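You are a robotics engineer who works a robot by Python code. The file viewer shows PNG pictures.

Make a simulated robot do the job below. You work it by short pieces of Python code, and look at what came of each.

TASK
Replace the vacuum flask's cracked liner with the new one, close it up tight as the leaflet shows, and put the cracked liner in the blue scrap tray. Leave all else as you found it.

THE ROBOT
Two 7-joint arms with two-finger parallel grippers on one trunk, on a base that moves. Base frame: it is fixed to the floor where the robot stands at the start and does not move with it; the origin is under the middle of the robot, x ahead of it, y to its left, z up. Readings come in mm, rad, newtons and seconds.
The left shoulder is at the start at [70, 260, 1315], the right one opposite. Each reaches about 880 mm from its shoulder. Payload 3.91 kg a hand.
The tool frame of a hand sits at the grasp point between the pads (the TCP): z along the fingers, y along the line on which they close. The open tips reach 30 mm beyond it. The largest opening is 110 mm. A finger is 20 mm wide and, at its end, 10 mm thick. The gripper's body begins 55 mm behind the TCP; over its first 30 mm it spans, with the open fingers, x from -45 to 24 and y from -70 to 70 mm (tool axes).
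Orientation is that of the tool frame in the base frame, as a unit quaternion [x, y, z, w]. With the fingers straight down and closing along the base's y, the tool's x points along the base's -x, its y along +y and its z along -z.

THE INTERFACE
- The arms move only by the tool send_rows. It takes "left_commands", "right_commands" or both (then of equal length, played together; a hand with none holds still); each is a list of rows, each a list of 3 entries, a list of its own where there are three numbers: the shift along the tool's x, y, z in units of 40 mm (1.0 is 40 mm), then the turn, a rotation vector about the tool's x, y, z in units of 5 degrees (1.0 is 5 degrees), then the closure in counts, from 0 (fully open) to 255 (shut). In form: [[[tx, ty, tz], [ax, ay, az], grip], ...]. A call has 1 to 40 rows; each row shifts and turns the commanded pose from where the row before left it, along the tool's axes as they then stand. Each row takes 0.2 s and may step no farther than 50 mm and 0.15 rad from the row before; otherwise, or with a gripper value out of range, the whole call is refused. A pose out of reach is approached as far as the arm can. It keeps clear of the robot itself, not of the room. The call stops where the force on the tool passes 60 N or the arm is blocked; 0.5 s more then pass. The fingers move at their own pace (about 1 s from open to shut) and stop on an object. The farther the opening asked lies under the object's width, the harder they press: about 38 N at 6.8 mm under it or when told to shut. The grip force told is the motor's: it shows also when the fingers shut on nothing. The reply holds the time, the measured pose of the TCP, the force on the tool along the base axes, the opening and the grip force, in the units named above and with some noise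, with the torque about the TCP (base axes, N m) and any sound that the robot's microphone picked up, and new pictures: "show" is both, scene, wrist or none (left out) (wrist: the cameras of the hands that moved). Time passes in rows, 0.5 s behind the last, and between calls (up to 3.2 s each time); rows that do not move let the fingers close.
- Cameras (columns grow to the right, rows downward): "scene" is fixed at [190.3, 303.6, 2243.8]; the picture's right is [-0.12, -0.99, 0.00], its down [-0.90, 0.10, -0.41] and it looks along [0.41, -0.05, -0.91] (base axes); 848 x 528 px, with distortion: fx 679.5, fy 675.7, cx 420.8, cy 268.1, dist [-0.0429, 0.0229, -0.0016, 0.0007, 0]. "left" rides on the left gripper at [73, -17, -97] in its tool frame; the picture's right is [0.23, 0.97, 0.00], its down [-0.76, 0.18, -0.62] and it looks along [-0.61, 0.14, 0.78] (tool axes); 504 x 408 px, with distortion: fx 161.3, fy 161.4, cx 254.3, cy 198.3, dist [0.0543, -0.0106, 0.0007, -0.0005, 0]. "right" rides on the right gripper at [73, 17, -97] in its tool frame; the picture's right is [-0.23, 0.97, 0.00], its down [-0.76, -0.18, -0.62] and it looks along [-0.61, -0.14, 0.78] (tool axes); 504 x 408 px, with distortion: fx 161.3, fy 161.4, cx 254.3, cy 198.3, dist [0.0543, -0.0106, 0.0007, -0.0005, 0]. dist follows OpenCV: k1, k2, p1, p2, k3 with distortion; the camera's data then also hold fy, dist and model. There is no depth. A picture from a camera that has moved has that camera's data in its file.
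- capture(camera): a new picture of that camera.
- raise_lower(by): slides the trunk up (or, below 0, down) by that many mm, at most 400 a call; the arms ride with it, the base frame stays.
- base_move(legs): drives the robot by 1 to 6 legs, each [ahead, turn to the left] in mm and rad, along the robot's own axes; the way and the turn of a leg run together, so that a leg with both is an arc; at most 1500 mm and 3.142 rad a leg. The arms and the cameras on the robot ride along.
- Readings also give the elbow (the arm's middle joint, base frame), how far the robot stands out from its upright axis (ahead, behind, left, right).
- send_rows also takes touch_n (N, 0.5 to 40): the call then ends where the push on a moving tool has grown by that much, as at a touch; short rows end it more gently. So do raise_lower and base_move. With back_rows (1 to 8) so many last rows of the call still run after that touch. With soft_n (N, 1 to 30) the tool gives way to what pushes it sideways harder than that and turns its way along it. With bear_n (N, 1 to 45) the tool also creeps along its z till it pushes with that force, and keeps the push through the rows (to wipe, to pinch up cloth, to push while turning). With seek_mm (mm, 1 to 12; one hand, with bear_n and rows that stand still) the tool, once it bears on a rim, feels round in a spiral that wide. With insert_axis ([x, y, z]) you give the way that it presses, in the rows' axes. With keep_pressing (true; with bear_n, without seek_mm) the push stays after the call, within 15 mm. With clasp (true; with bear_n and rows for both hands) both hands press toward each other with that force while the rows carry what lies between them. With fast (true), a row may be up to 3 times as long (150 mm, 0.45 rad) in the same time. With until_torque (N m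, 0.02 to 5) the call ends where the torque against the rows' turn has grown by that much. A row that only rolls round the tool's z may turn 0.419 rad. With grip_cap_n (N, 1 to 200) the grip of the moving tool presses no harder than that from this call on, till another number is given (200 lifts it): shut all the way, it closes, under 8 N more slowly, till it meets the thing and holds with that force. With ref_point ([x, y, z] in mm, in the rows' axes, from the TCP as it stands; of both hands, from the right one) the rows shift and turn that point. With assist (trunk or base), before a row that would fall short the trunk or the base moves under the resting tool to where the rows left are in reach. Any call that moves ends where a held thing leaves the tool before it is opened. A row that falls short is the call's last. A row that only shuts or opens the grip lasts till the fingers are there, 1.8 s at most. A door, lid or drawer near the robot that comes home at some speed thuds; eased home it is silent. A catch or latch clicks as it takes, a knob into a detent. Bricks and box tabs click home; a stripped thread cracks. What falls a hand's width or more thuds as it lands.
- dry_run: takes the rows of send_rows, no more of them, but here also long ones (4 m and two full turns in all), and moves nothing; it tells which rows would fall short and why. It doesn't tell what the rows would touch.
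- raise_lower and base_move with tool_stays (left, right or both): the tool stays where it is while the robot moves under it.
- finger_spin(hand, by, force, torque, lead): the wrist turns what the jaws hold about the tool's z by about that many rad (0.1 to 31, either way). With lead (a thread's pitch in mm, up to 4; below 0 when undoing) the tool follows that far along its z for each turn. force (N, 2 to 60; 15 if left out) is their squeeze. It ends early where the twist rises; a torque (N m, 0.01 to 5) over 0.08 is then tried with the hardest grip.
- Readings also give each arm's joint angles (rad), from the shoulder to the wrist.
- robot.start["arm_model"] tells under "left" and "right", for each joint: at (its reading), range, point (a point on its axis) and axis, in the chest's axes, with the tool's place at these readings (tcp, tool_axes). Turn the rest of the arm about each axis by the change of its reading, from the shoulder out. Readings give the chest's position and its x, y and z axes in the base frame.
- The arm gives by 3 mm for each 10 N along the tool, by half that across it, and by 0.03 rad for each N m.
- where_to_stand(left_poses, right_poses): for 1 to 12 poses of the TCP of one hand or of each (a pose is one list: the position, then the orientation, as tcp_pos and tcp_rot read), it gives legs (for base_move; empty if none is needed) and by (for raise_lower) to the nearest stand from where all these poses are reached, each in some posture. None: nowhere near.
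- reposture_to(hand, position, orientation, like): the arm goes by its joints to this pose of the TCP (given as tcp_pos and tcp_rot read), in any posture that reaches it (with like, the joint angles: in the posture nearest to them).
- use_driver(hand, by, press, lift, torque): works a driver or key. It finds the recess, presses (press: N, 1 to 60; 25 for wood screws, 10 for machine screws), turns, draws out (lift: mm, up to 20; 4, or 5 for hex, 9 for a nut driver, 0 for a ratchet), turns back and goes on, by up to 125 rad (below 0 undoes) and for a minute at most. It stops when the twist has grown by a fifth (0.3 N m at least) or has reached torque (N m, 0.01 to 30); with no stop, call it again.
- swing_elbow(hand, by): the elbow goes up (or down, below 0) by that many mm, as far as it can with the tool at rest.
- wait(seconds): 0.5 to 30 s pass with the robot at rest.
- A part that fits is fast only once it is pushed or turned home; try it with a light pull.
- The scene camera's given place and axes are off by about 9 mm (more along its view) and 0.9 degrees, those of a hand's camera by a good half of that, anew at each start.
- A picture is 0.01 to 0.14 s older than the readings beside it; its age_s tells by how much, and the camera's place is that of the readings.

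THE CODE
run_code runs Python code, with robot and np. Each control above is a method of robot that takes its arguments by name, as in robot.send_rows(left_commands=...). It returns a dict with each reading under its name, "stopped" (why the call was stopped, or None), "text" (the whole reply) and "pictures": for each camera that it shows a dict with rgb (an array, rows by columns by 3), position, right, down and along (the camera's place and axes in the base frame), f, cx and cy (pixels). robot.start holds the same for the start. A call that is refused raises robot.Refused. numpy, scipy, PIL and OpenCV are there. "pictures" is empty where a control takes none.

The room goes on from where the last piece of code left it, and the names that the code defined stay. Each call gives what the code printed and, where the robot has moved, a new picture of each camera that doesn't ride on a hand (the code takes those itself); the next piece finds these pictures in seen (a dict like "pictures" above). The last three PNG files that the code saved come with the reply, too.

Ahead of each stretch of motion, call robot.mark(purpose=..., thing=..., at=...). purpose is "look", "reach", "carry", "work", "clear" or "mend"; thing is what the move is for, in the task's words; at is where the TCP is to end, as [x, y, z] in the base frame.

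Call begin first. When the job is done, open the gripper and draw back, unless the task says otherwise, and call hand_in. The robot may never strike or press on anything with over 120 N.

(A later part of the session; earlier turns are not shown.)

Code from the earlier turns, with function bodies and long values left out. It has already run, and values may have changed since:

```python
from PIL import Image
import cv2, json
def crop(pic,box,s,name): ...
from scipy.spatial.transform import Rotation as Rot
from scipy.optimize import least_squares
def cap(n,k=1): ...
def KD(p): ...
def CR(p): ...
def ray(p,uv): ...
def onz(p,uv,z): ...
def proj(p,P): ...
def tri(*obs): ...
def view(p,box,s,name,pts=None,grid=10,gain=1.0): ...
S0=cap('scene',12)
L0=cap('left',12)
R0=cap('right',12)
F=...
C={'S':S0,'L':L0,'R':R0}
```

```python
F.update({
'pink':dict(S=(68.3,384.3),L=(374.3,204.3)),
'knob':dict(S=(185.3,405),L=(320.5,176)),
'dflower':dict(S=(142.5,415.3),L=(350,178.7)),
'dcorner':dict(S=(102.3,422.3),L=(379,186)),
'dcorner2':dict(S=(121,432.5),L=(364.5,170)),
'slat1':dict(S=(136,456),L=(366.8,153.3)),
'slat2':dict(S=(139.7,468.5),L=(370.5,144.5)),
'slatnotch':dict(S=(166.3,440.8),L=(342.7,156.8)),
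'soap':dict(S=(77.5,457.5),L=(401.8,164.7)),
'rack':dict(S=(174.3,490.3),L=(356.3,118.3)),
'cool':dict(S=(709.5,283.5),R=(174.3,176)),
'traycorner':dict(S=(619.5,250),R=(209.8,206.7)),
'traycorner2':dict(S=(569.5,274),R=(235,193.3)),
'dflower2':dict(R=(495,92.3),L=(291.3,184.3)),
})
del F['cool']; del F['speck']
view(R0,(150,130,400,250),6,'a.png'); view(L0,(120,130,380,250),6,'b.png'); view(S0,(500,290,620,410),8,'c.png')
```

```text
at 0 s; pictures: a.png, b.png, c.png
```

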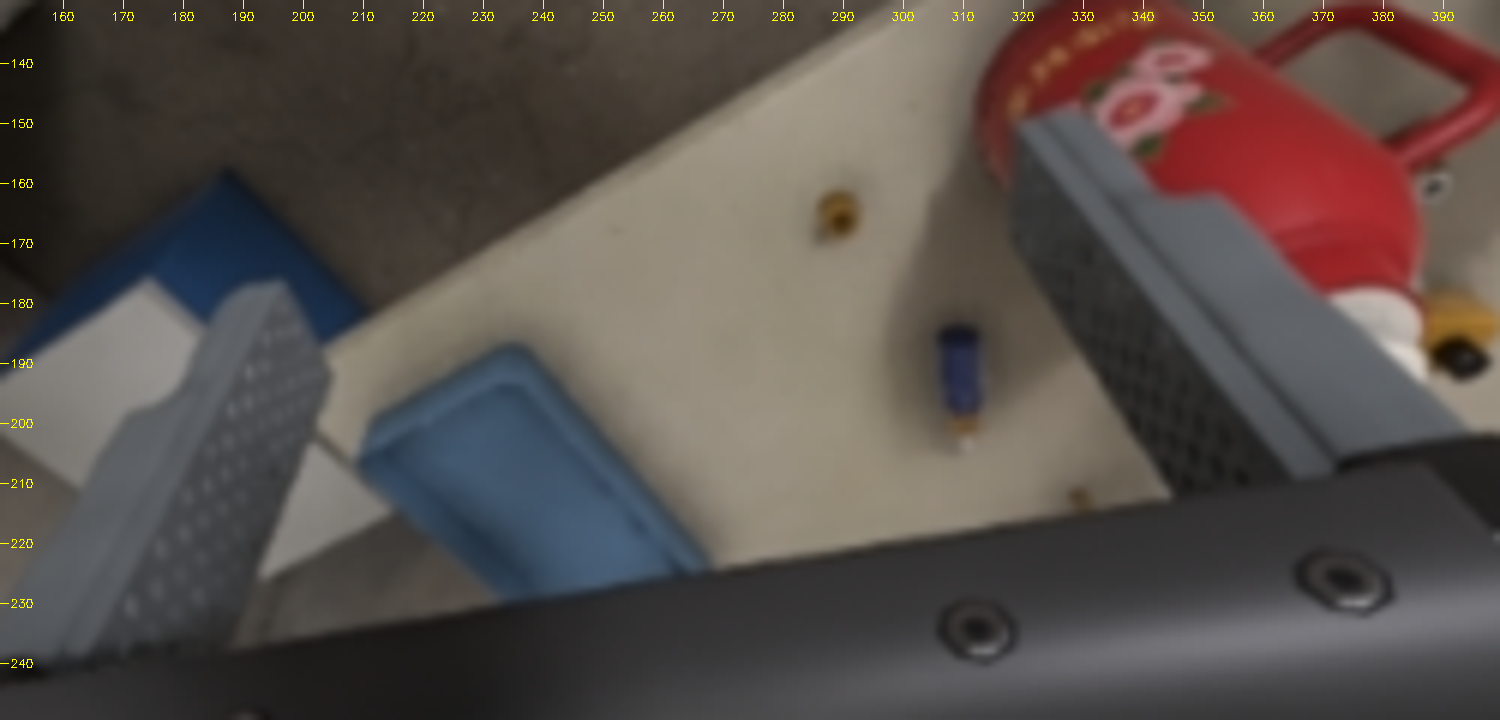

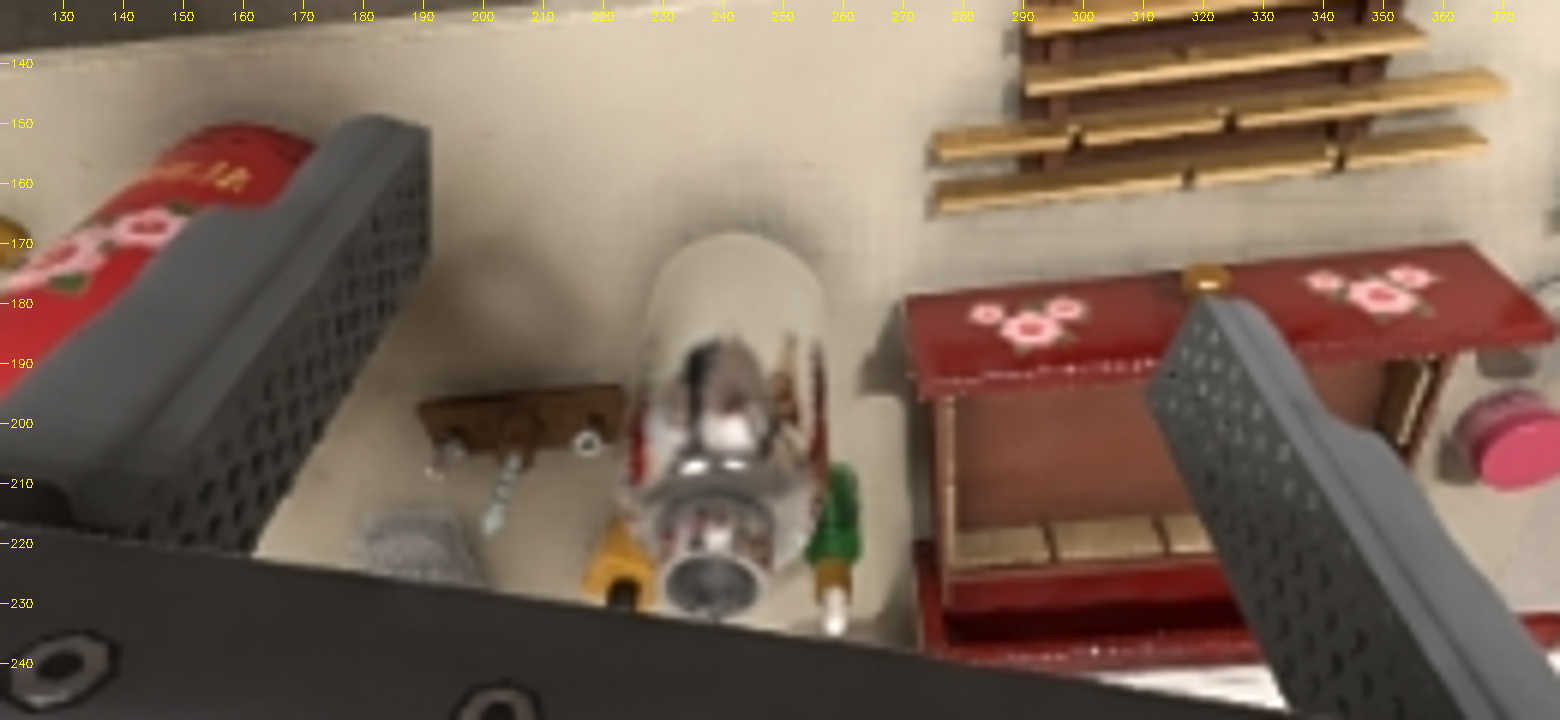

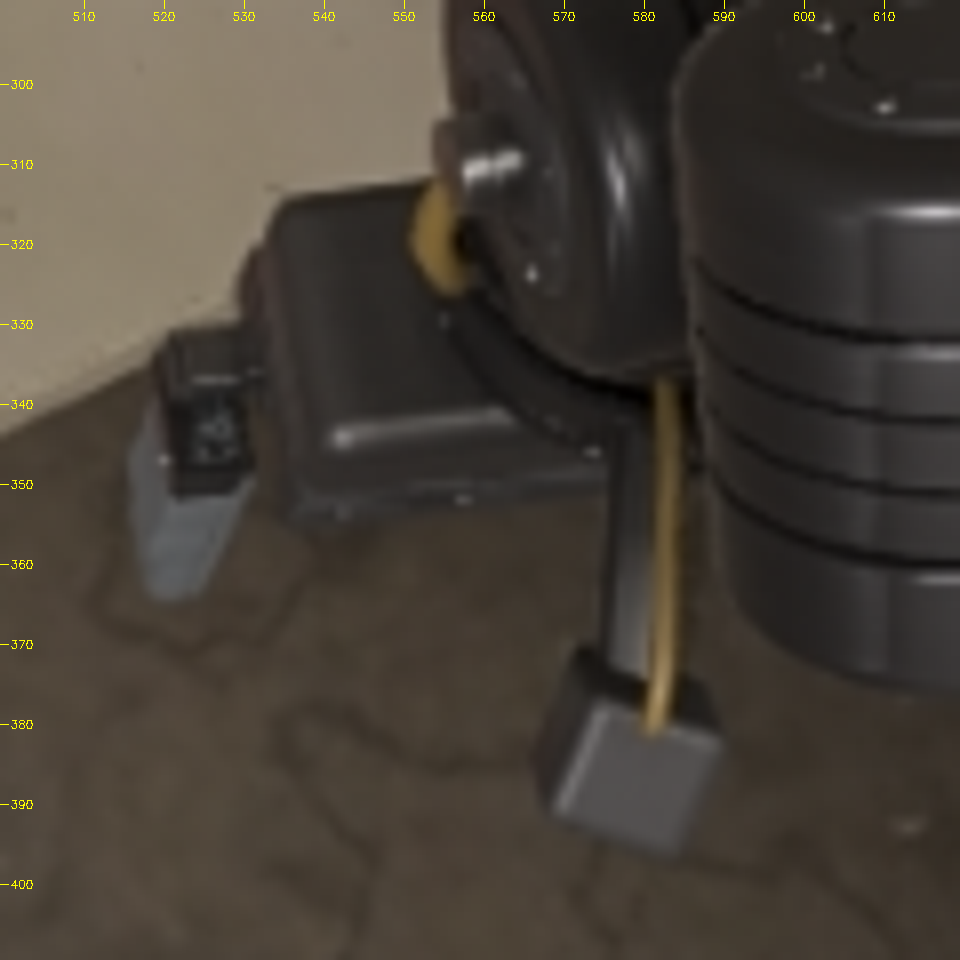

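```python
st=robot.start
def TR(r,h): return np.array(r[h+'_tcp_pos'],float),Rot.from_quat(r[h+'_tcp_rot']).as_matrix()
for h,P in(('left',L0),('right',R0)):
    t,Rm=TR(st,h)
    print(h, Rm.T@(P['position']-t), (Rm.T@CR(P)).T.round(4))
    pts=[t+Rm@np.array([x,y,30]) for y in(-55,55) for x in(10,-10)]
    print(proj(P,pts).round(1))
t,Rm=TR(st,'right')
print(proj(S0,[t+Rm@np.array(a) for a in([10,55,30],[10,65,30],[-10,55,30],[-10,65,30],[73,17,-97])]).round(1))
t,Rm=TR(st,'left')
print(proj(S0,[t+Rm@np.array(a) for a in([10,-55,30],[10,-65,30],[-10,-55,30],[-10,-65,30],[73,-17,-97])]).round(1))
view(S0,(240,390,340,500),8,'c.png')
```

```text
left [ 73.4 -16.4 -98.3] [[ 2.266e-01  9.740e-01  7.000e-04]
 [-7.618e-01  1.777e-01 -6.230e-01]
 [-6.069e-01  1.406e-01  7.822e-01]]
[[190.8 151.2]
 [191.2 172.3]
 [314.6 177.6]
 [305.4 194.6]]
right [ 72.5  15.2 -96.9] [[-2.288e-01  9.735e-01 -6.000e-04]
 [-7.611e-01 -1.793e-01 -6.233e-01]
 [-6.069e-01 -1.422e-01  7.819e-01]]
[[194.5 177.4]
 [203.9 194.5]
 [320.  150.3]
 [319.5 171.7]]
[[519.  378.7]
 [512.5 379.5]
 [516.7 366. ]
 [510.2 366.7]
 [569.2 396.3]]
[[303.7 446. ]
 [310.3 445.2]
 [303.1 432.9]
 [309.6 432.2]
 [262.  480.4]]
at 0 s; pictures: c.png
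```

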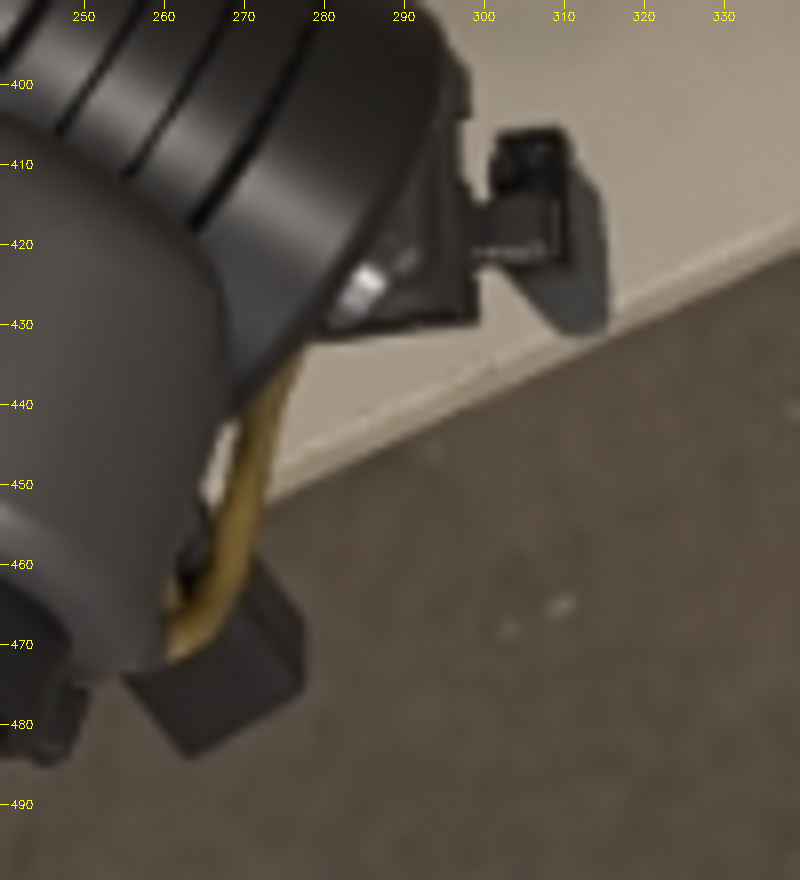

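```python
CAL={k:np.zeros(6) for k in('scene','left','right')}
S0['cam']='scene';L0['cam']='left';R0['cam']='right'
def corr(p,cal=None):
    c=(cal or CAL)[p['cam']]; q=dict(p); M=CR(p)
    q['position']=p['position']+M@c[3:]
    M=M@Rot.from_rotvec(np.radians(c[:3])).as_matrix()
    q['right'],q['down'],q['along']=M.T; return q
MOUNT={'left':(np.array([73,-17,-97.]),np.array([[.2266,.974,0],[-.7618,.1777,-.623],[-.6069,.1406,.7822]])),
       'right':(np.array([73,17,-97.]),np.array([[-.2266,.974,0],[-.7618,-.1777,-.623],[-.6069,-.1406,.7822]]))}
def toolcam(h):
    q=dict(L0 if h=='left' else R0); q['position']=MOUNT[h][0]; q['right'],q['down'],q['along']=MOUNT[h][1]; return q
KN=[] # known points: (pic, P, uv, sigma)
for P,uv in zip([[10,-55,30],[-10,-55,30],[10,55,30],[-10,55,30]],[(191,151),(191,172.5),(319.3,179),(310.3,195)]): KN.append((toolcam('left'),np.array(P,float),uv,0.8))
for P,uv in zip([[10,-55,30],[-10,-55,30],[10,55,30],[-10,55,30]],[(196.5,176.3),(205,192),(318.7,150),(318,170)]): KN.append((toolcam('right'),np.array(P,float),uv,0.8))
t,Rm=TR(st,'right'); KN.append((S0,t+Rm@np.array([10,60,30]),(521.3,364.5),1.0))
t,Rm=TR(st,'left'); KN.append((S0,t+Rm@np.array([10,-60,30]),(312.3,431.3),1.0))
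OBS={k:[(C[c],uv) for c,uv in v.items()] for k,v in F.items()}
def BA(verbose=True):
    global CAL,PTS
    names=[k for k in OBS if len(OBS[k])>1]
    X0=np.array([tri(*[(corr(p),uv) for p,uv in OBS[k]])[0] for k in names])
    cams=list(CAL)
    sig={'scene':np.array([.9,.9,.9,8,8,14]),'left':np.array([.5,.5,.5,4,4,6]),'right':np.array([.5,.5,.5,4,4,6])}
    def res(x):
        cal={c:x[6*i:6*i+6] for i,c in enumerate(cams)}; X=x[18:].reshape(-1,3); r=[]; cache={}
        def cc(p):
            if id(p) not in cache: cache[id(p)]=corr(p,cal)
            return cache[id(p)]
        for c in cams: r+=list(cal[c]/sig[c])
        for p,P,uv,s in KN: r+=list((proj(cc(p),P)[0]-uv)/s)
        for k,P in zip(names,X):
            for p,uv in OBS[k]: r+=list((proj(cc(p),P)[0]-uv)/0.7)
        return np.array(r)
    o=least_squares(res,np.r_[np.concatenate([CAL[c] for c in cams]),X0.ravel()],loss='soft_l1',x_scale='jac')
    CAL={c:o.x[6*i:6*i+6] for i,c in enumerate(cams)}; PTS=dict(zip(names,o.x[18:].reshape(-1,3)))
    sd=np.sqrt(np.diag(np.linalg.inv(o.jac.T@o.jac)))
    for i,c in enumerate(cams): print(c,CAL[c].round(2),sd[6*i:6*i+6].round(2))
    if verbose:
        for i,k in enumerate(names): print(k,PTS[k].round(1),sd[18+3*i:21+3*i].round(1),[round(float(np.linalg.norm(proj(corr(p),PTS[k])[0]-uv)),1) for p,uv in OBS[k]])
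        print([round(float(np.linalg.norm(proj(corr(p),P)[0]-uv)),1) for p,P,uv,s in KN])
BA()
```

```text
scene [-1.05 -0.3   0.12 -1.78  3.06  3.67] [0.32 0.27 0.23 5.44 5.95 5.45]
left [ 0.1   0.24 -0.16 -2.22 -0.6   4.69] [0.33 0.33 0.25 1.05 0.94 0.99]
right [-0.18  0.1   0.36 -2.49  2.09 -3.49] [0.35 0.28 0.25 0.93 1.03 1.04]
gold [670.9 145.4 862.5] [3.8 2.5 6. ] [0.3, 0.2, 0.2]
whitenut [719.  457.  879.2] [3.7 2.7 5.5] [0.3, 0.1, 0.5]
greentip [742.2 610.9 966. ] [3.7 3.  4.8] [0.2, 0.2, 0.1]
linermouth [ 608.   526.7 1070.6] [2.9 1.8 3.9] [0.0, 0.0]
yellowcap [837.7 493.8 895. ] [4.6 3.  5.9] [0.1, 0.2, 0.6]
dropper [734.8 417.1 936.1] [4.2 2.4 6.4] [0.2, 0.3]
bluetip [876.4 215.7 850.9] [6.7 2.8 9.7] [0.1, 0.1]
woodc1 [695.7 468.2 848.3] [4.8 2.7 9. ] [0.1, 0.1]
woodc2 [732.8 352.9 855.4] [4.7 2.5 7.8] [0.1, 0.1]
flower [585.2 257.4 973.4] [2.3 1.9 3.6] [0.6, 0.5, 0.3]
flower2 [576.9 280.8 952.8] [2.3 1.9 3.7] [0.3, 0.2, 0.2]
pink [ 603.1 1001.7  869.7] [4.5 6.7 8.8] [0.3, 0.4]
knob [527.1 749.  893. ] [ 4.2  5.3 10.6] [0.1, 0.1]
dflower [512.7 830.7 902.9] [3.9 5.7 9.5] [0.3, 0.5]
dcorner [500.5 895.6 934.8] [3.3 5.4 6.9] [0.1, 0.1]
dcorner2 [493.  890.  859.7] [3.8 6.3 9.6] [0.1, 0.1]
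slat1 [440.9 853.4 869.5] [3.4 6.1 9.7] [0.1, 0.1]
slat2 [415.5 843.9 872.3] [3.2 6.1 9.8] [0.3, 0.4]
slatnotch [464.3 793.1 871. ] [ 3.8  6.2 11.6] [0.1, 0.2]
soap [448.8 967.4 876. ] [3.4 6.2 7.8] [0.1, 0.1]
rack [369.8 785.  842.1] [ 3.   6.4 12.4] [0.1, 0.1]
traycorner [ 769.3 -196.3  877.7] [ 8.7  7.3 14.8] [0.1, 0.2]
traycorner2 [721.7 -71.8 887. ] [ 8.3  5.5 15.6] [0.1, 0.3]
dflower2 [591.8 689.4 854.5] [4.7 5.3 7.6] [0.6, 1.4]
[0.4, 0.3, 0.5, 1.4, 0.2, 1.0, 0.8, 0.2, 0.5, 0.2]
at 0 s; pictures: none, as the robot has not moved
```

```python
ZT=845
S=corr(S0)
def ortho(p,z,xr,yr,s,name,step=50,pts=None):
    xs=np.arange(xr[1],xr[0],-1/s); ys=np.arange(yr[1],yr[0],-1/s)
    X,Y=np.meshgrid(xs,ys,indexing='ij')
    uv=proj(p,np.c_[X.ravel(),Y.ravel(),np.full(X.size,z)]).astype(np.float32).reshape(*X.shape,2)
    im=cv2.remap(p['rgb'],uv[...,0],uv[...,1],cv2.INTER_CUBIC)
    for x in range((xr[0]//step+1)*step,xr[1],step):
        v=int((xr[1]-x)*s); cv2.putText(im,str(x),(2,v+4),0,.4,(255,255,0),1)
        for y in range((yr[0]//step+1)*step,yr[1],step):
            u=int((yr[1]-y)*s); cv2.drawMarker(im,(u,v),(255,255,0),0,5)
    for y in range((yr[0]//step+1)*step,yr[1],step):
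        cv2.putText(im,str(y),(int((yr[1]-y)*s)-12,12),0,.4,(255,255,0),1)
    if pts is not None:
        for P in pts: cv2.circle(im,(int((yr[1]-P[1])*s),int((xr[1]-P[0])*s)),1,(0,255,0),-1)
    if name: Image.fromarray(im).save(name)
    return im
ortho(S,ZT,(250,1250),(-350,1050),1.1,'a.png')
for n,uv in dict(e1=(385,397),e2=(499,341),e3=(642,271.5),e4=(100,525),e5=(276,447),fl_bot=(412,362.5),li_bot=(294,378.5),leg1=(389.5,208),leg2=(544.5,143.5)).items(): print(n,onz(S,uv,ZT).round(1))
print('liner mouth',[onz(S,uv,1070).round(1) for uv in((266.8,328),(286.5,326),(277,318),(276.5,336.5))])
print('knob',[onz(S,(407.8,291.2),z).round(1) for z in(1090,1100,1110,1120)])
print('tray',[onz(S,uv,885).round(1) for uv in((510,180),(559,158.5),(621.5,250),(569,275))])
```

```text
e1 [509.5 350.9 845. ]
e2 [602.1  97.3 845. ]
e3 [ 724.9 -246.5  845. ]
e4 [318.8 928.2 845. ]
e5 [432.2 579.6 845. ]
fl_bot [576.6 287.2 845. ]
li_bot [570.5 537.  845. ]
leg1 [952.5 298.3 845. ]
leg2 [1086.3  -93.5  845. ]
liner mouth [array([ 608.7,  544.8, 1070. ]), array([ 608.4,  509. , 1070. ]), array([ 625.9,  525.7, 1070. ]), array([ 590.4,  527.8, 1070. ])]
knob [array([ 642.8,  283.2, 1090. ]), array([ 638.8,  283.4, 1100. ]), array([ 634.9,  283.6, 1110. ]), array([ 630.9,  283.8, 1120. ])]
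tray [array([971.1,  15.8, 885. ]), array([1015.4, -107.9,  885. ]), array([ 765.6, -198.2,  885. ]), array([720.3, -71.2, 885. ])]
at 0 s; pictures: a.png
```

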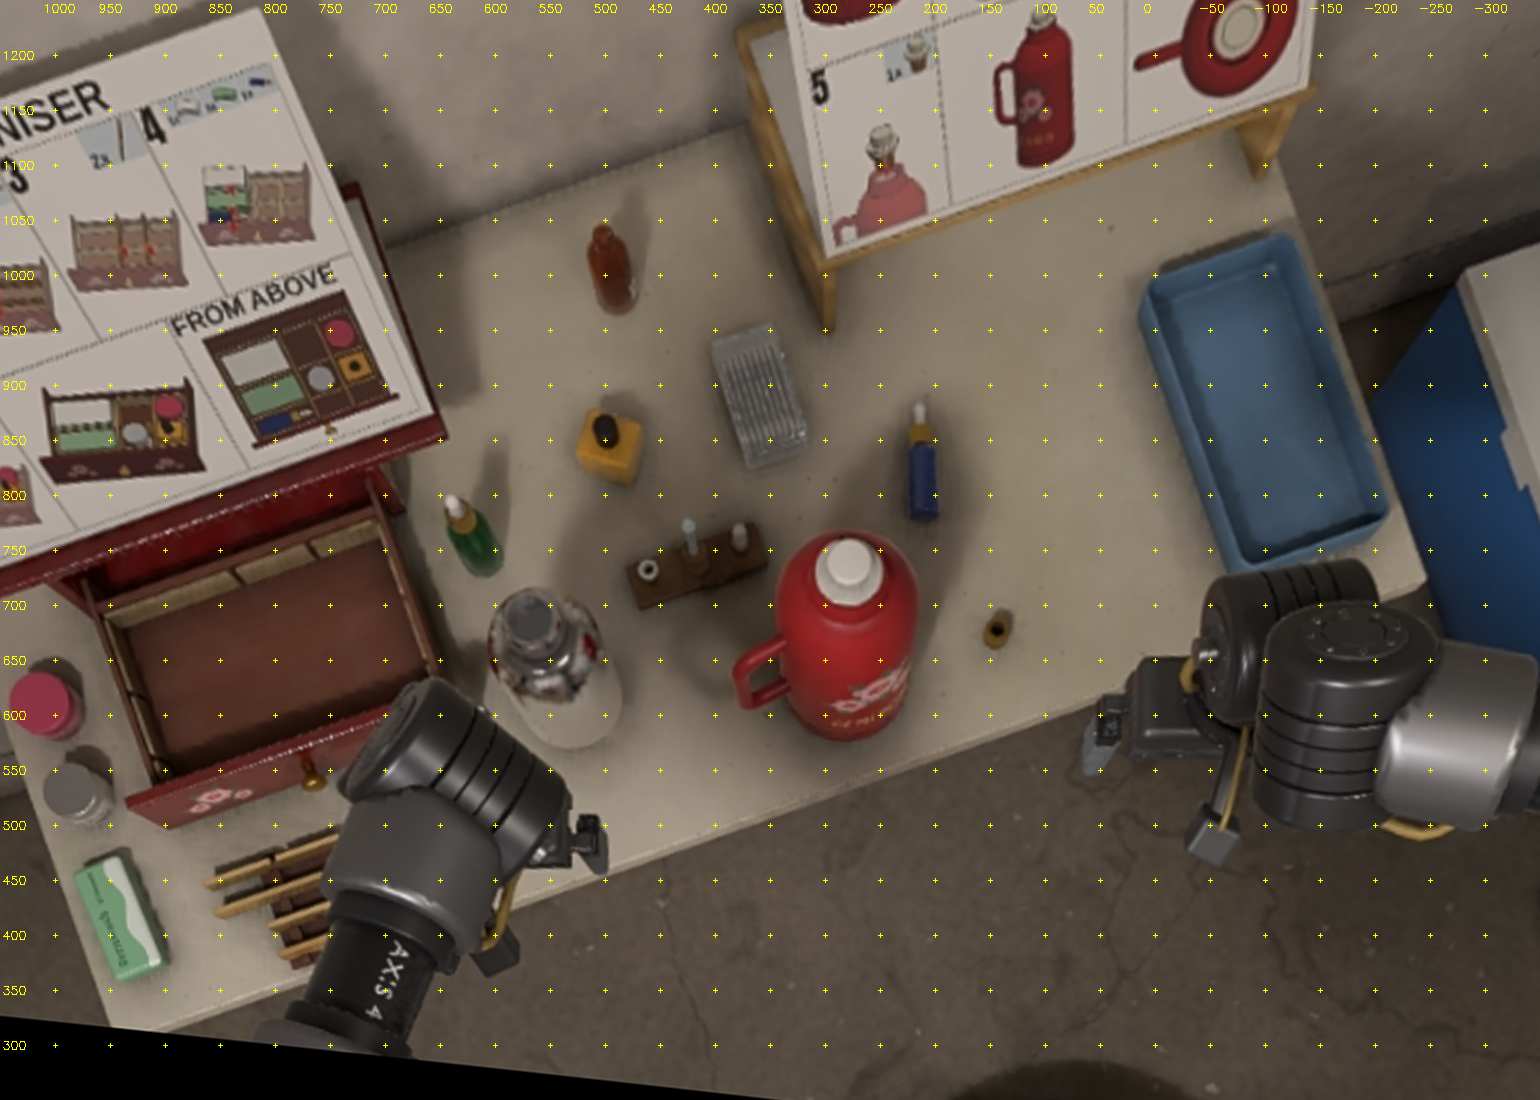

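```python
def circ(c,r,z,n=90):
    a=np.linspace(0,2*np.pi,n,endpoint=False); return np.c_[c[0]+r*np.cos(a),c[1]+r*np.sin(a),np.full(n,z)]
def over(p,box,s,rings,name=None,gain=1.2,extra=None):
    q=corr(p); P=np.vstack([circ(c,r,z) for c,r,z in rings]+([np.array(extra)] if extra is not None else []))
    return view(p,box,s,name,pts=proj(q,P),gain=gain)
def side(ims,name):
    H=max(i.shape[0] for i in ims)
    Image.fromarray(np.hstack([np.pad(i,((0,H-i.shape[0]),(0,0),(0,0))) for i in ims])).save(name)
c=(630,284)
rings=[(c,53,845),(c,53,870),(c,54,1030),(c,32,1075),(c,25,1100),(c,16,1120)]
side([over(S0,(355,270,450,370),7,rings),over(R0,(300,115,410,205),7,rings)],'a.png')
over(L0,(90,140,190,215),8,rings,'b.png')
c=(608,527)
rings=[(c,44,860),(c,44,1010),(c,20,1070),(c,20,1045)]
side([over(S0,(250,305,330,390),8,rings),over(L0,(215,160,270,240),8,rings),over(R0,(400,90,504,170),5,rings)],'c.png')
```

```text
at 0 s; pictures: a.png, b.png, c.png
```

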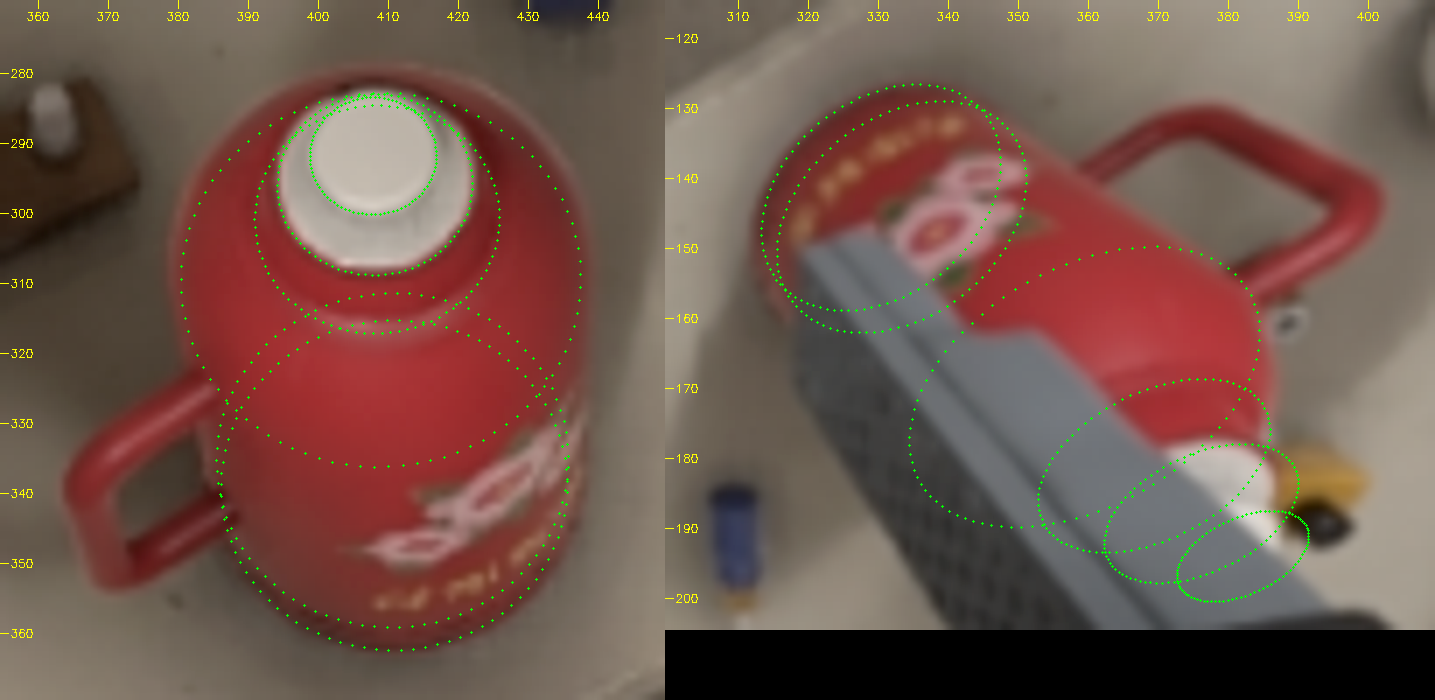

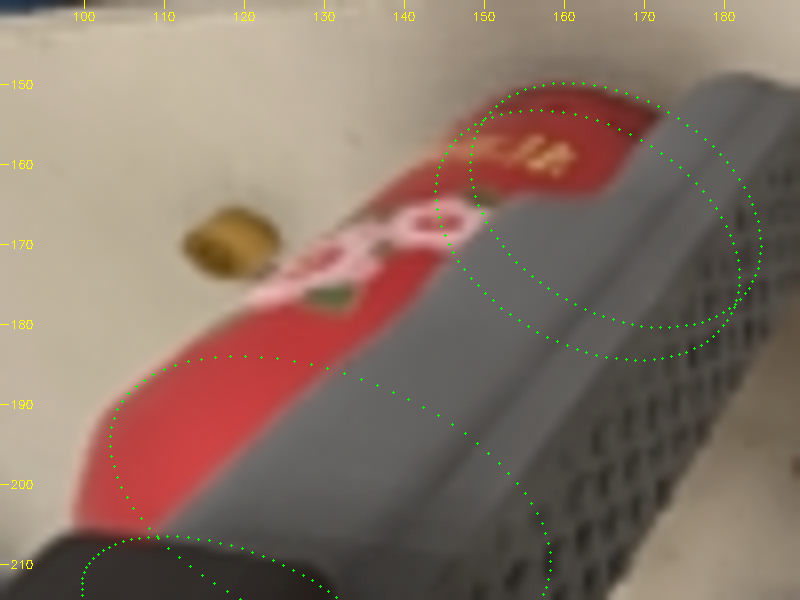

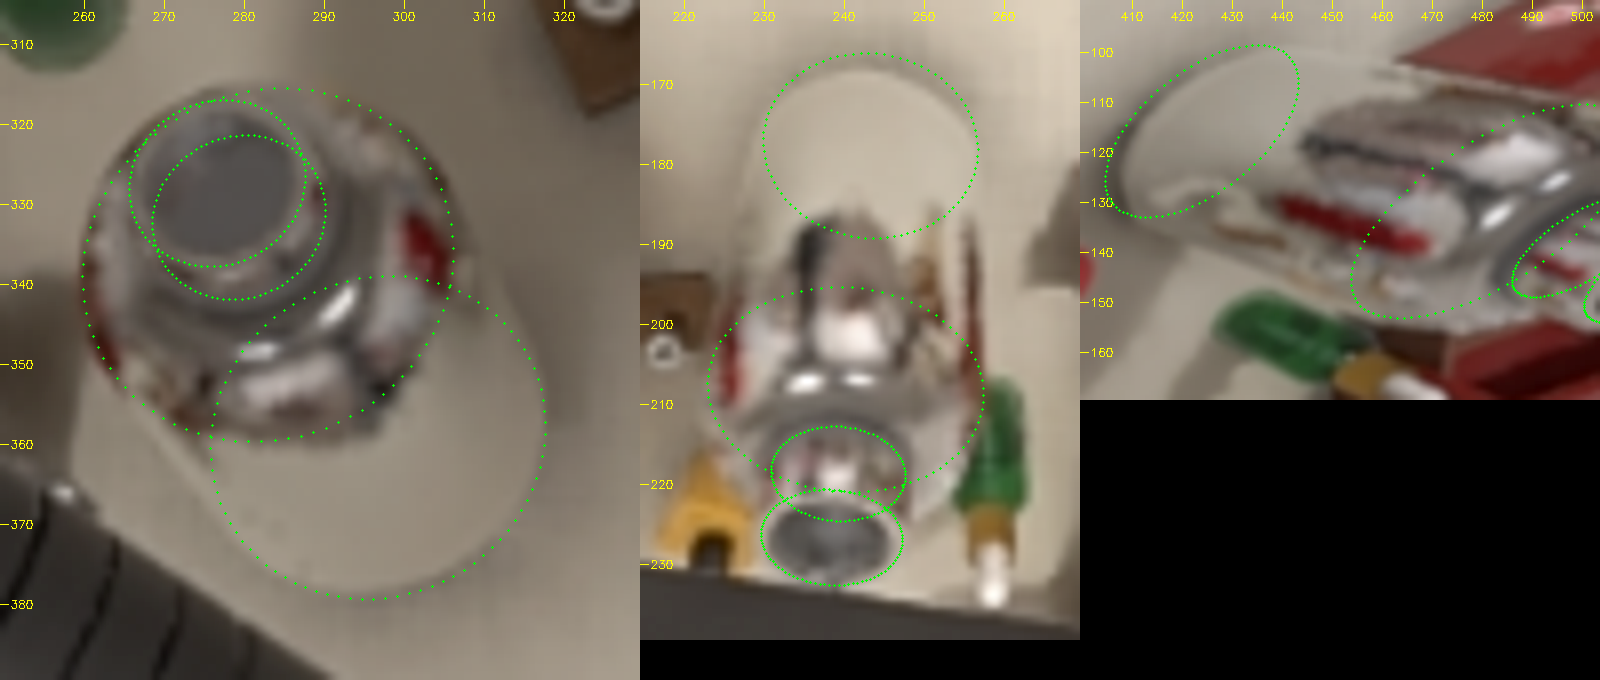

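```python
S1=cap('scene',40); S1['cam']='scene'
src=np.array([(346.2,52.3),(538,-17),(556,113.3),(387,184.7)],np.float32)
# top right corner from the two edges
def inter(a,b,c,d):
    a,b,c,d=map(np.array,(a,b,c,d)); t=np.linalg.solve(np.c_[b-a,c-d],c-a); return a+t[0]*(b-a)
src[1]=inter((346.2,52.3),(484,0),(556,113.3),(542.5,0))
W,H=1680,1188
M=cv2.getPerspectiveTransform(src,np.array([(0,0),(W,0),(W,H),(0,H)],np.float32))
im=cv2.warpPerspective(S1['rgb'],M,(W,H),flags=cv2.INTER_LANCZOS4)
im=(255*(np.clip(im/200.,0,1))**0.75).astype(np.uint8)
Image.fromarray(im).save('a.png')
print(tri((corr(S0),(370.5,351)),(corr(R0),(376.5,132))),tri((corr(S0),(366.5,338)),(corr(R0),(399.5,143))))
print(tri((corr(S0),(408,291.2)),(corr(R0),(378.5,196))))
side([view(S1,(380,335,445,372),12,None,gain=1.7),view(L0,(138,143,180,170),16,None,gain=1.5)],'b.png')
```

```text
(array([587.4, 367.9, 929. ]), [0.9, 0.9]) (array([ 587.9,  369.4, 1011.9]), [0.1, 0.1])
(array([ 634.2,  282.1, 1116.9]), [2.3, 2.3])
at 0 s; pictures: a.png, b.png
```

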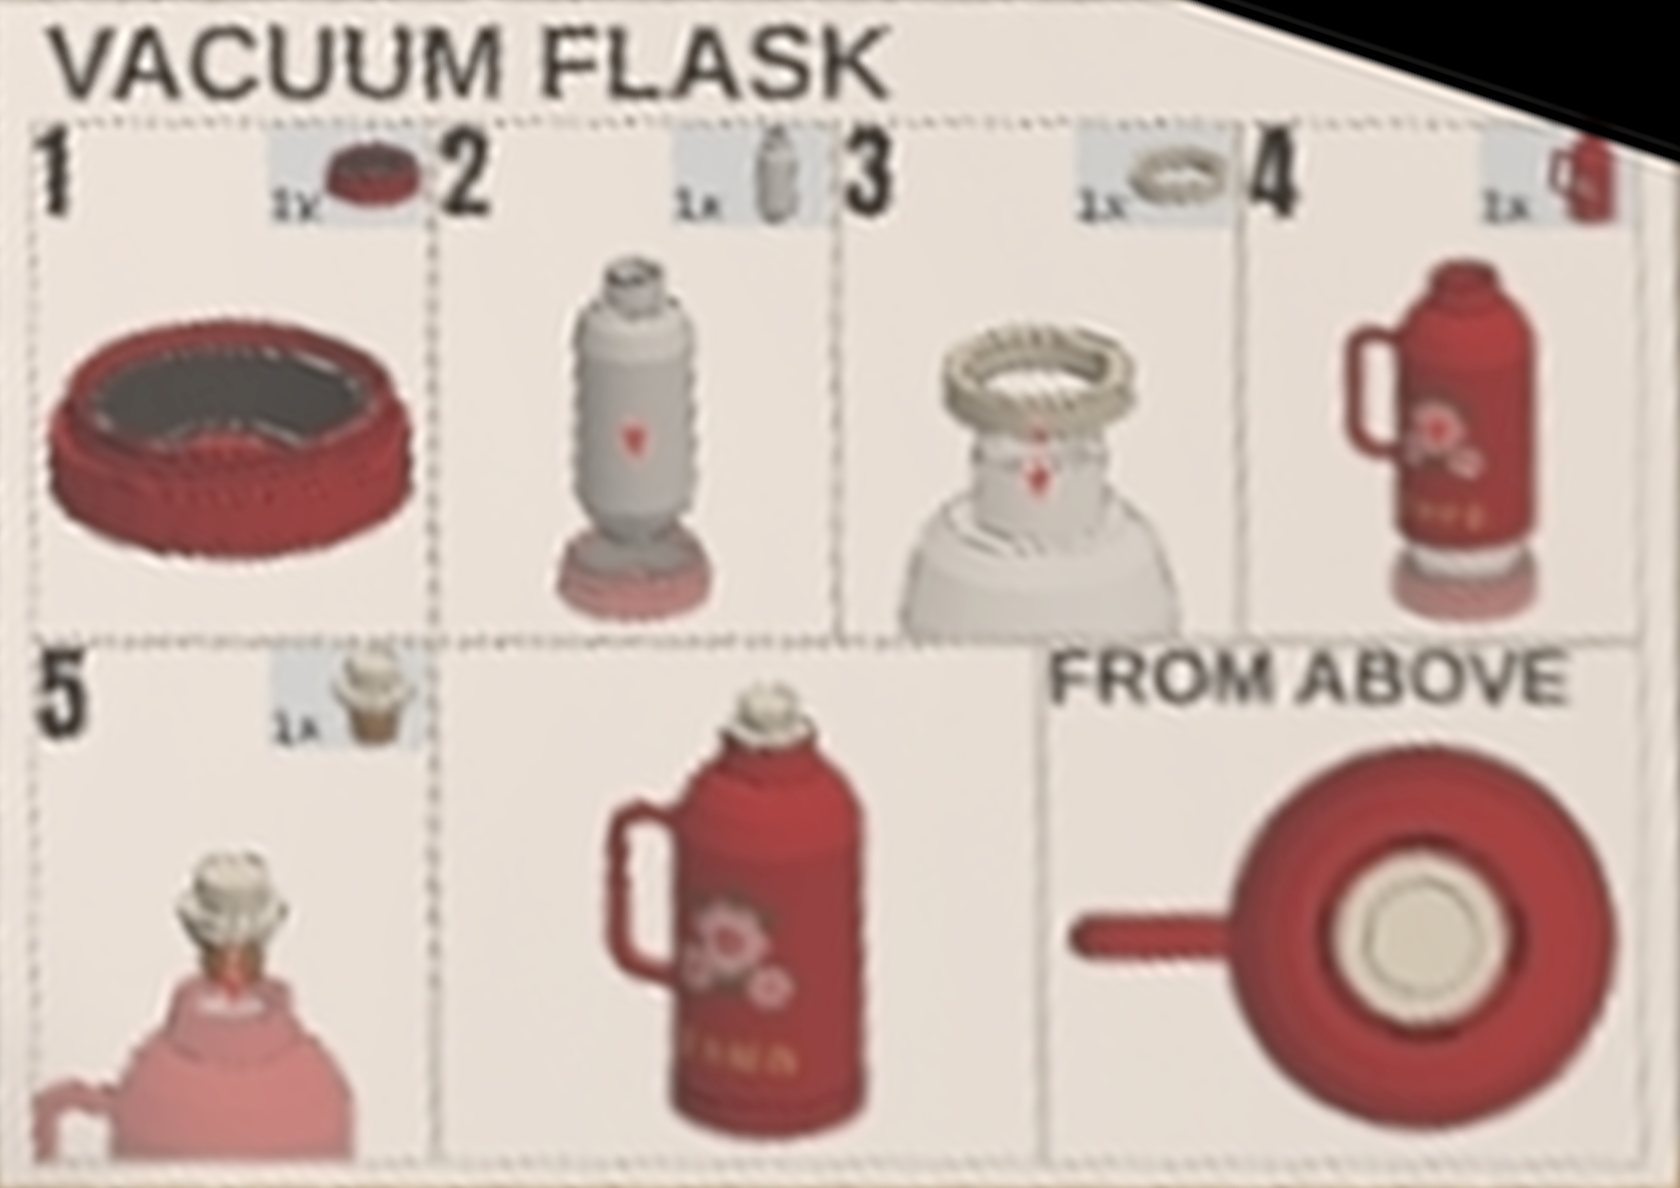

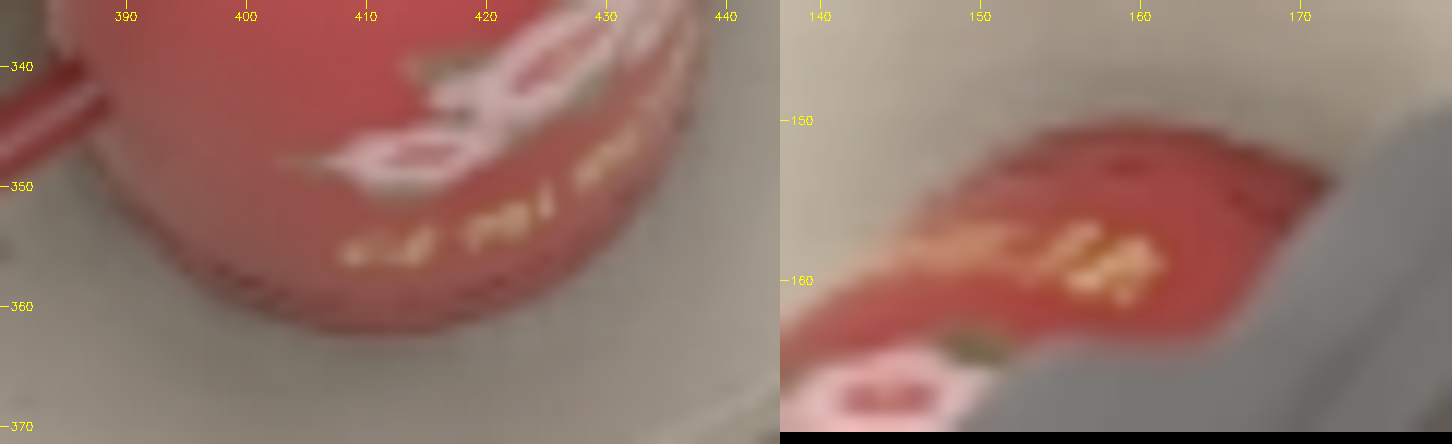

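```python
AM=robot.start['arm_model']
def FK(h,q,full=False):
    m=AM[h]; Rm=np.eye(3); t=np.zeros(3); pts=[]; ax=[]
    for i in range(7):
        a=np.array(m['axis'][i]); a/=np.linalg.norm(a); p=np.array(m['point'][i])
        pts.append(Rm@p+t); ax.append(Rm@a)
        Ri=Rot.from_rotvec(a*(q[i]-m['at'][i])).as_matrix()
        t=Rm@(p-Ri@p)+t; Rm=Rm@Ri
    P=Rm@np.array(m['tcp'])+t; O=Rm@np.array(m['tool_axes']).T
    return (P,O,np.array(pts),np.array(ax)) if full else (P,O)
def IK(h,P,O,q0,it=150,mid=0.02):
    rg=np.array(AM[h]['range']); q=np.array(q0,float); c=rg.mean(1); w=(rg[:,1]-rg[:,0])/2
    for k in range(it):
        p,o,pts,ax=FK(h,q,True)
        e=np.r_[(P-p)/300,Rot.from_matrix(O@o.T).as_rotvec()]
        J=np.vstack([np.cross(ax,p-pts).T/300,ax.T])
        Ji=J.T@np.linalg.inv(J@J.T+1e-3*np.eye(6))
        g=-((q-c)/w)**3*mid*5; g[6]*=.2
        dq=Ji@e+(np.eye(7)-Ji@J)@g*(k<it-15)
        q=np.clip(q+dq*min(1,.3/np.abs(dq).max()),rg[:,0],rg[:,1])
    p,o=FK(h,q)
    return q,np.linalg.norm(P-p),np.degrees(np.linalg.norm(Rot.from_matrix(O@o.T).as_rotvec())),np.min(np.minimum(q-rg[:,0],rg[:,1]-q))
TH=np.radians(19.3); U=np.array([np.cos(TH),np.sin(TH),0]); V=np.array([-np.sin(TH),np.cos(TH),0]); Z=np.array([0,0,1.])
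def W_(u,v,z): return U*u+V*v+Z*z
def uvz(P): return np.array([P@U,P@V,P[2]]).round(1)
def Rz(d): return Rot.from_euler('z',d,degrees=True).as_matrix()
RD=np.diag([-1.,1,-1])
def down(yaw): return Rz(yaw)@RD     # camera toward the robot at yaw 0
def sideR(yaw,pitch,camup=True):
    z=np.array([np.cos(np.radians(pitch)),0,-np.sin(np.radians(pitch))]); x=np.array([np.sin(np.radians(pitch)),0,np.cos(np.radians(pitch))])*(1 if camup else -1)
    return Rz(yaw)@np.c_[x,np.cross(z,x),z]
for u0,v0,zc in((100,0,1315),(150,0,1315),(100,-50,1315)):
    ch=np.array([u0,v0,zc]); print('stand',ch)
    for h,lst in(('right',[('stop',(690,58,1115),down(0)),('stop90',(690,58,1115),down(90)),('stop180',(690,58,1115),down(170)),('lift',(690,58,1350),down(90)),('shellset',(760,-200,1100),down(90)),('stopset',(650,-170,900),down(90)),('side',(690,58,960),sideR(25,0)),('tray',(790,-368,900),sideR(0,90))]),
                 ('left',[('handle',(677,152,970),sideR(-30,20)),('handleD',(677,152,970),sideR(-30,20,False)),('newl',(748,295,1075),down(0)),('newl2',(690,58,1120),down(0)),('newlside',(748,295,980),sideR(0,10)),('newlside2',(690,58,990),sideR(-30,10)),('base',(670,58,860),sideR(-10,15))])):
        q=np.array(AM[h]['at'])
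        for n,P,O in lst:
            q,e,a,m=IK(h,np.array(P)-ch,O,q); print('  ',h,n,q.round(2),round(e,1),round(a,1),round(m,2),(FK(h,q,True)[2][3]+ch).round())
```

```text
stand [ 100    0 1315]
   right stop [ 2.06 -0.38 -2.52  1.1  -0.6   0.87 -3.  ] 0.0 0.0 0.0 [ 485. -103. 1456.]
   right stop90 [ 2.28 -0.4  -2.57  1.07  1.07  1.08 -3.  ] 295.7 37.0 0.0 [ 445.  -97. 1519.]
   right stop180 [ 1.63 -0.4  -2.57  0.08  0.27  2.01 -3.  ] 72.9 132.8 0.0 [ 513.  -97. 1311.]
   right lift [ 2.   -0.37 -2.54  0.24  1.13  2.01 -3.  ] 1.5 2.2 0.0 [ 496. -108. 1436.]
   right shellset [ 1.47  0.01 -2.57  0.03  1.47  2.01 -2.95] 30.5 20.6 0.0 [ 544. -247. 1252.]
   right stopset [ 1.09 -0.12 -2.57  0.03  1.47  2.01 -2.42] 81.8 52.3 0.0 [ 489. -199. 1119.]
   right side [ 0.12 -0.21 -0.47  1.48  0.06 -0.11  3.  ] 0.0 0.1 0.0 [ 242. -167.  954.]
   right tray [ 0.99  0.08  0.09  0.53  0.62 -1.52  2.42] 0.0 0.0 0.48 [ 503. -292. 1136.]
   left handle [-1.15  2.57  0.64  2.51  1.47 -0.62 -3.  ] 435.8 59.2 0.0 [ 479.  450. 1426.]
   left handleD [-1.15  2.57 -0.1   1.87  1.47 -0.39 -3.  ] 272.7 97.1 0.0 [ 471.  468. 1415.]
   left newl [-1.06  2.57  0.13  1.44 -0.21  0.67 -3.  ] 164.4 42.3 0.0 [ 463.  463. 1446.]
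   left newl2 [-1.15  2.57  1.03  1.55 -1.06  0.44 -3.  ] 202.0 41.7 0.0 [ 479.  444. 1436.]
   left newlside [-1.15  2.38  0.63  2.51  1.47 -0.27 -3.  ] 513.7 73.8 0.0 [ 441.  508. 1409.]
   left newlside2 [-1.15  2.57  0.83  2.51  1.47 -0.48 -3.  ] 503.9 63.1 0.0 [ 480.  447. 1430.]
   left base [-1.15  2.57  0.85  2.51  1.47 -0.29 -3.  ] 656.2 84.6 0.0 [ 480.  446. 1431.]
stand [ 150    0 1315]
   right stop [ 2.09 -0.29 -2.3   1.33 -0.79  0.68 -3.  ] 0.0 0.2 0.0 [ 539. -129. 1473.]
   right stop90 [ 2.44 -0.4  -2.57  1.33  0.87  0.98 -3.  ] 260.4 35.5 0.0 [ 461.  -97. 1558.]
   right stop180 [ 1.6  -0.4  -2.57  0.3   1.47  2.01 -3.  ] 19.9 64.1 0.0 [ 562.  -97. 1298.]
   right lift [ 2.15 -0.33 -2.56  0.57  1.47  1.89 -2.58] 1.6 5.0 0.0 [ 530. -123. 1485.]
   right shellset [ 1.64  0.04 -2.57  0.48  1.47  2.01 -2.35] 66.1 45.8 0.0 [ 600. -259. 1314.]
   right stopset [ 1.26 -0.14 -2.57  0.39  1.47  2.01 -1.84] 128.1 72.6 0.0 [ 567. -192. 1176.]
   right side [ 0.02 -0.15 -0.6   1.62  0.17 -0.14  3.  ] 0.0 0.1 0.0 [ 255. -186.  944.]
   right tray [ 0.74  0.13 -0.05  1.01  0.61 -1.8   2.48] 0.0 0.0 0.21 [ 497. -310. 1060.]
   left handle [-1.15  2.56  0.74  2.51  1.47 -0.56 -3.  ] 472.1 64.8 0.0 [ 528.  451. 1427.]
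   left handleD [-1.15  2.57 -0.06  2.04  1.46 -0.35 -3.  ] 250.1 105.5 0.0 [ 521.  467. 1416.]
   left newl [-0.99  2.57  0.21  1.61 -0.33  0.57 -3.  ] 114.2 40.6 0.0 [ 505.  460. 1465.]
   left newl2 [-1.15  2.57  1.19  1.71 -1.18  0.33 -3.  ] 169.2 32.9 0.0 [ 529.  442. 1440.]
   left newlside [-1.15  2.35  0.62  2.51  1.47 -0.22 -3.  ] 497.6 74.9 0.0 [ 484.  517. 1405.]
   left newlside2 [-1.15  2.57  0.89  2.51  1.47 -0.46 -3.  ] 515.9 66.4 0.0 [ 530.  446. 1432.]
   left base [-1.15  2.57  0.88  2.51  1.47 -0.28 -3.  ] 655.0 85.9 0.0 [ 530.  446. 1431.]
stand [ 100  -50 1315]
   right stop [ 2.   -0.4  -2.55  0.9  -0.64  0.97 -3.  ] 54.1 6.0 0.0 [ 491. -147. 1435.]
   right stop90 [ 1.47 -0.4  -2.57  0.03  1.19  1.81 -3.  ] 22.0 26.0 0.0 [ 507. -147. 1255.]
   right stop180 [ 1.62 -0.4  -2.57  0.05  0.27  2.01 -3.  ] 81.4 133.4 0.0 [ 512. -147. 1305.]
   right lift [ 2.04 -0.4  -2.57  0.18  0.46  1.89 -3.  ] 35.3 39.5 0.0 [ 486. -147. 1447.]
   right shellset [ 1.45 -0.09 -2.57  0.03  1.47  2.01 -2.97] 42.1 16.9 0.0 [ 540. -261. 1246.]
   right stopset [ 1.07 -0.22 -2.57  0.03  1.47  2.01 -2.47] 97.8 47.2 0.0 [ 479. -213. 1117.]
   right side [ 1.06 -0.4  -2.57  0.03  1.47  2.01 -3.  ] 149.9 157.6 0.0 [ 456. -147. 1126.]
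   right tray [ 1.44  0.13 -2.55  0.46 -0.83  0.76 -0.86] 0.0 0.0 0.01 [ 540. -341. 1238.]
   left handle [-1.15  2.57  0.14  2.09  1.46 -0.69 -2.02] 272.2 28.2 0.0 [ 474.  412. 1417.]
   left handleD [-1.15  2.57 -0.17  1.83  1.47 -0.39 -3.  ] 248.8 93.4 0.0 [ 470.  420. 1415.]
   left newl [-1.05  2.57 -0.04  1.42 -0.03  0.69 -3.  ] 165.4 41.0 0.0 [ 460.  417. 1445.]
   left newl2 [-1.1   2.57  0.89  1.58 -0.95  0.49 -3.  ] 166.1 40.4 0.0 [ 473.  396. 1448.]
   left newlside [-1.15  2.3   0.61  2.45  1.47 -0.33 -3.  ] 494.1 68.9 0.0 [ 423.  480. 1400.]
   left newlside2 [-1.15  2.57  0.67  2.51  1.47 -0.46 -3.  ] 450.7 59.5 0.0 [ 479.  400. 1426.]
   left base [-1.15  2.57  0.74  2.51  1.47 -0.26 -3.  ] 621.4 82.5 0.0 [ 479.  398. 1428.]
at 0 s; pictures: none, as the robot has not moved
```

```python
rng=np.random.default_rng(0)
def multi(h,P,O,n=25,top=3):
    rg=np.array(AM[h]['range']); out=[]
    for i in range(n):
        q,e,a,m=IK(h,P,O,rg[:,0]+(rg[:,1]-rg[:,0])*rng.uniform(.15,.85,7),it=70)
        if e<1 and a<.5 and not any(np.abs(q-o[1]).max()<.35 for o in out): out.append((m,q))
    out.sort(key=lambda o:-o[0]); return out[:top]
for u0,v0,zc in((120,0,1315),):
    ch=np.array([u0,v0,zc]); print('stand',ch)
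    for h,lst in(('right',[('stop',(690,58,1115),down(0)),('stop90',(690,58,1115),down(90)),('lift',(690,58,1350),down(90)),('shellset',(760,-200,1100),down(90)),('stopset',(650,-170,900),down(90)),('side',(690,58,960),sideR(25,0)),('sideD',(690,58,960),sideR(25,0,False)),('tray',(790,-368,900),sideR(0,90)),('trayD',(790,-368,900),down(0))]),
                 ('left',[('handle',(677,152,970),sideR(-30,20)),('handleD',(677,152,970),sideR(-30,20,False)),('newl',(748,295,1075),down(0)),('newl2',(690,58,1120),down(0)),('newlside',(748,295,980),sideR(0,10)),('newlside2',(690,58,990),sideR(-30,10)),('base',(670,58,860),sideR(-10,15))])):
        for n,P,O in lst:
            for m,q in multi(h,np.array(P)-ch,O,14): print('  ',h,n,q.round(2),round(m,2),(FK(h,q,True)[2][3]+ch).round())
```

```text
stand [ 120    0 1315]
   right stop [ 1.89 -0.28 -2.02  1.   -1.27  0.55  2.87] 0.12 [ 532. -128. 1414.]
   right stop [ 2.08 -0.35 -2.44  1.2  -0.67  0.79 -3.  ] 0.0 [ 505. -113. 1466.]
   right stop90 [ 1.92 -0.29 -2.08  1.03 -1.2   0.59  1.34] 0.11 [ 529. -127. 1421.]
   right shellset [ 1.85  0.23 -2.06  1.14 -1.3   0.42  0.9 ] 0.17 [ 554. -321. 1405.]
   right stopset [ 1.4   0.36 -1.84  1.5  -1.24 -0.13  1.14] 0.23 [ 549. -364. 1247.]
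   right side [ 0.4   0.09 -1.19  1.5   0.68 -0.26 -2.83] 0.17 [ 348. -267.  970.]
   right side [ 0.08 -0.19 -0.52  1.54  0.1  -0.12  3.  ] 0.0 [ 246. -174.  950.]
   right sideD [ 0.39  0.09 -1.17  1.5   0.67 -0.26  0.3 ] 0.49 [ 345. -266.  968.]
   right sideD [ 0.18 -0.06 -0.76  1.53  0.32 -0.15  0.03] 0.34 [ 278. -216.  948.]
   right tray [ 0.92  0.08  0.02  0.67  0.82 -1.61  2.25] 0.4 [ 509. -290. 1112.]
   right tray [ 1.1   0.02  0.29  0.36  1.11 -1.29  1.9 ] 0.32 [ 540. -278. 1170.]
   right tray [ 1.43  0.26 -2.28  0.49 -1.03  0.55 -1.13] 0.29 [ 555. -335. 1242.]
   right trayD [ 0.93  0.07  0.03  0.66  0.85 -1.6  -0.92] 0.41 [ 511. -289. 1115.]
   right trayD [ 0.84  0.16  0.21  0.82 -0.48 -1.68  0.22] 0.33 [ 488. -326. 1090.]
   right trayD [ 0.82  0.12  0.08  0.87  0.17 -1.7  -0.32] 0.31 [ 485. -310. 1082.]
   left handle [ 0.67  0.79 -1.38  1.97  0.3  -0.6  -2.24] 0.54 [ 375.  506. 1093.]
   left handle [ 0.1   0.31 -0.25  1.96 -0.47 -0.62 -2.63] 0.37 [256. 368. 957.]
   left handleD [ 0.08  0.21 -0.13  1.96 -0.58 -0.64  0.45] 0.55 [249. 336. 948.]
   left handleD [ 0.71  0.79 -1.43  1.97  0.33 -0.6   0.92] 0.55 [ 380.  507. 1099.]
   left handleD [ 0.47  0.73 -1.06  1.97  0.13 -0.59  0.81] 0.54 [ 339.  492. 1054.]
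   left newl [ 1.79  0.45 -1.97  1.21 -1.35  0.29  2.32] 0.11 [ 537.  400. 1378.]
   left newl [ 1.83 -0.32  2.06  1.24  1.26  0.36 -2.49] 0.09 [ 550.  168. 1394.]
   left newl2 [ 1.92  0.05 -1.97  1.38 -1.27  0.41  2.89] 0.11 [ 551.  251. 1433.]
   left newlside [ 0.53  0.75 -1.19  1.76  0.75 -0.64 -2.41] 0.59 [ 350.  495. 1064.]
   left newlside [ 0.14  0.37 -0.34  1.79  0.24 -0.51 -2.81] 0.19 [269. 388. 967.]
   left newlside [ 0.16 -0.21  0.41  1.79 -0.38 -0.53  3.  ] 0.0 [277. 194. 952.]
   left newlside2 [ 0.64  0.53 -1.39  1.86  0.55 -0.57 -2.48] 0.52 [ 397.  424. 1043.]
   left newlside2 [ 0.35  0.41 -0.91  1.87  0.24 -0.52 -2.68] 0.33 [330. 386. 986.]
   left base [ 0.39  0.25 -1.36  1.49  0.94 -0.52 -2.69] 0.31 [336. 324. 971.]
   left base [ 0.19  0.16 -1.    1.52  0.73 -0.38 -2.9 ] 0.1 [279. 295. 948.]
   left base [-0.04 -0.13 -0.42  1.57  0.27 -0.23  3.  ] 0.0 [201. 198. 941.]
at 0 s; pictures: none, as the robot has not moved
```

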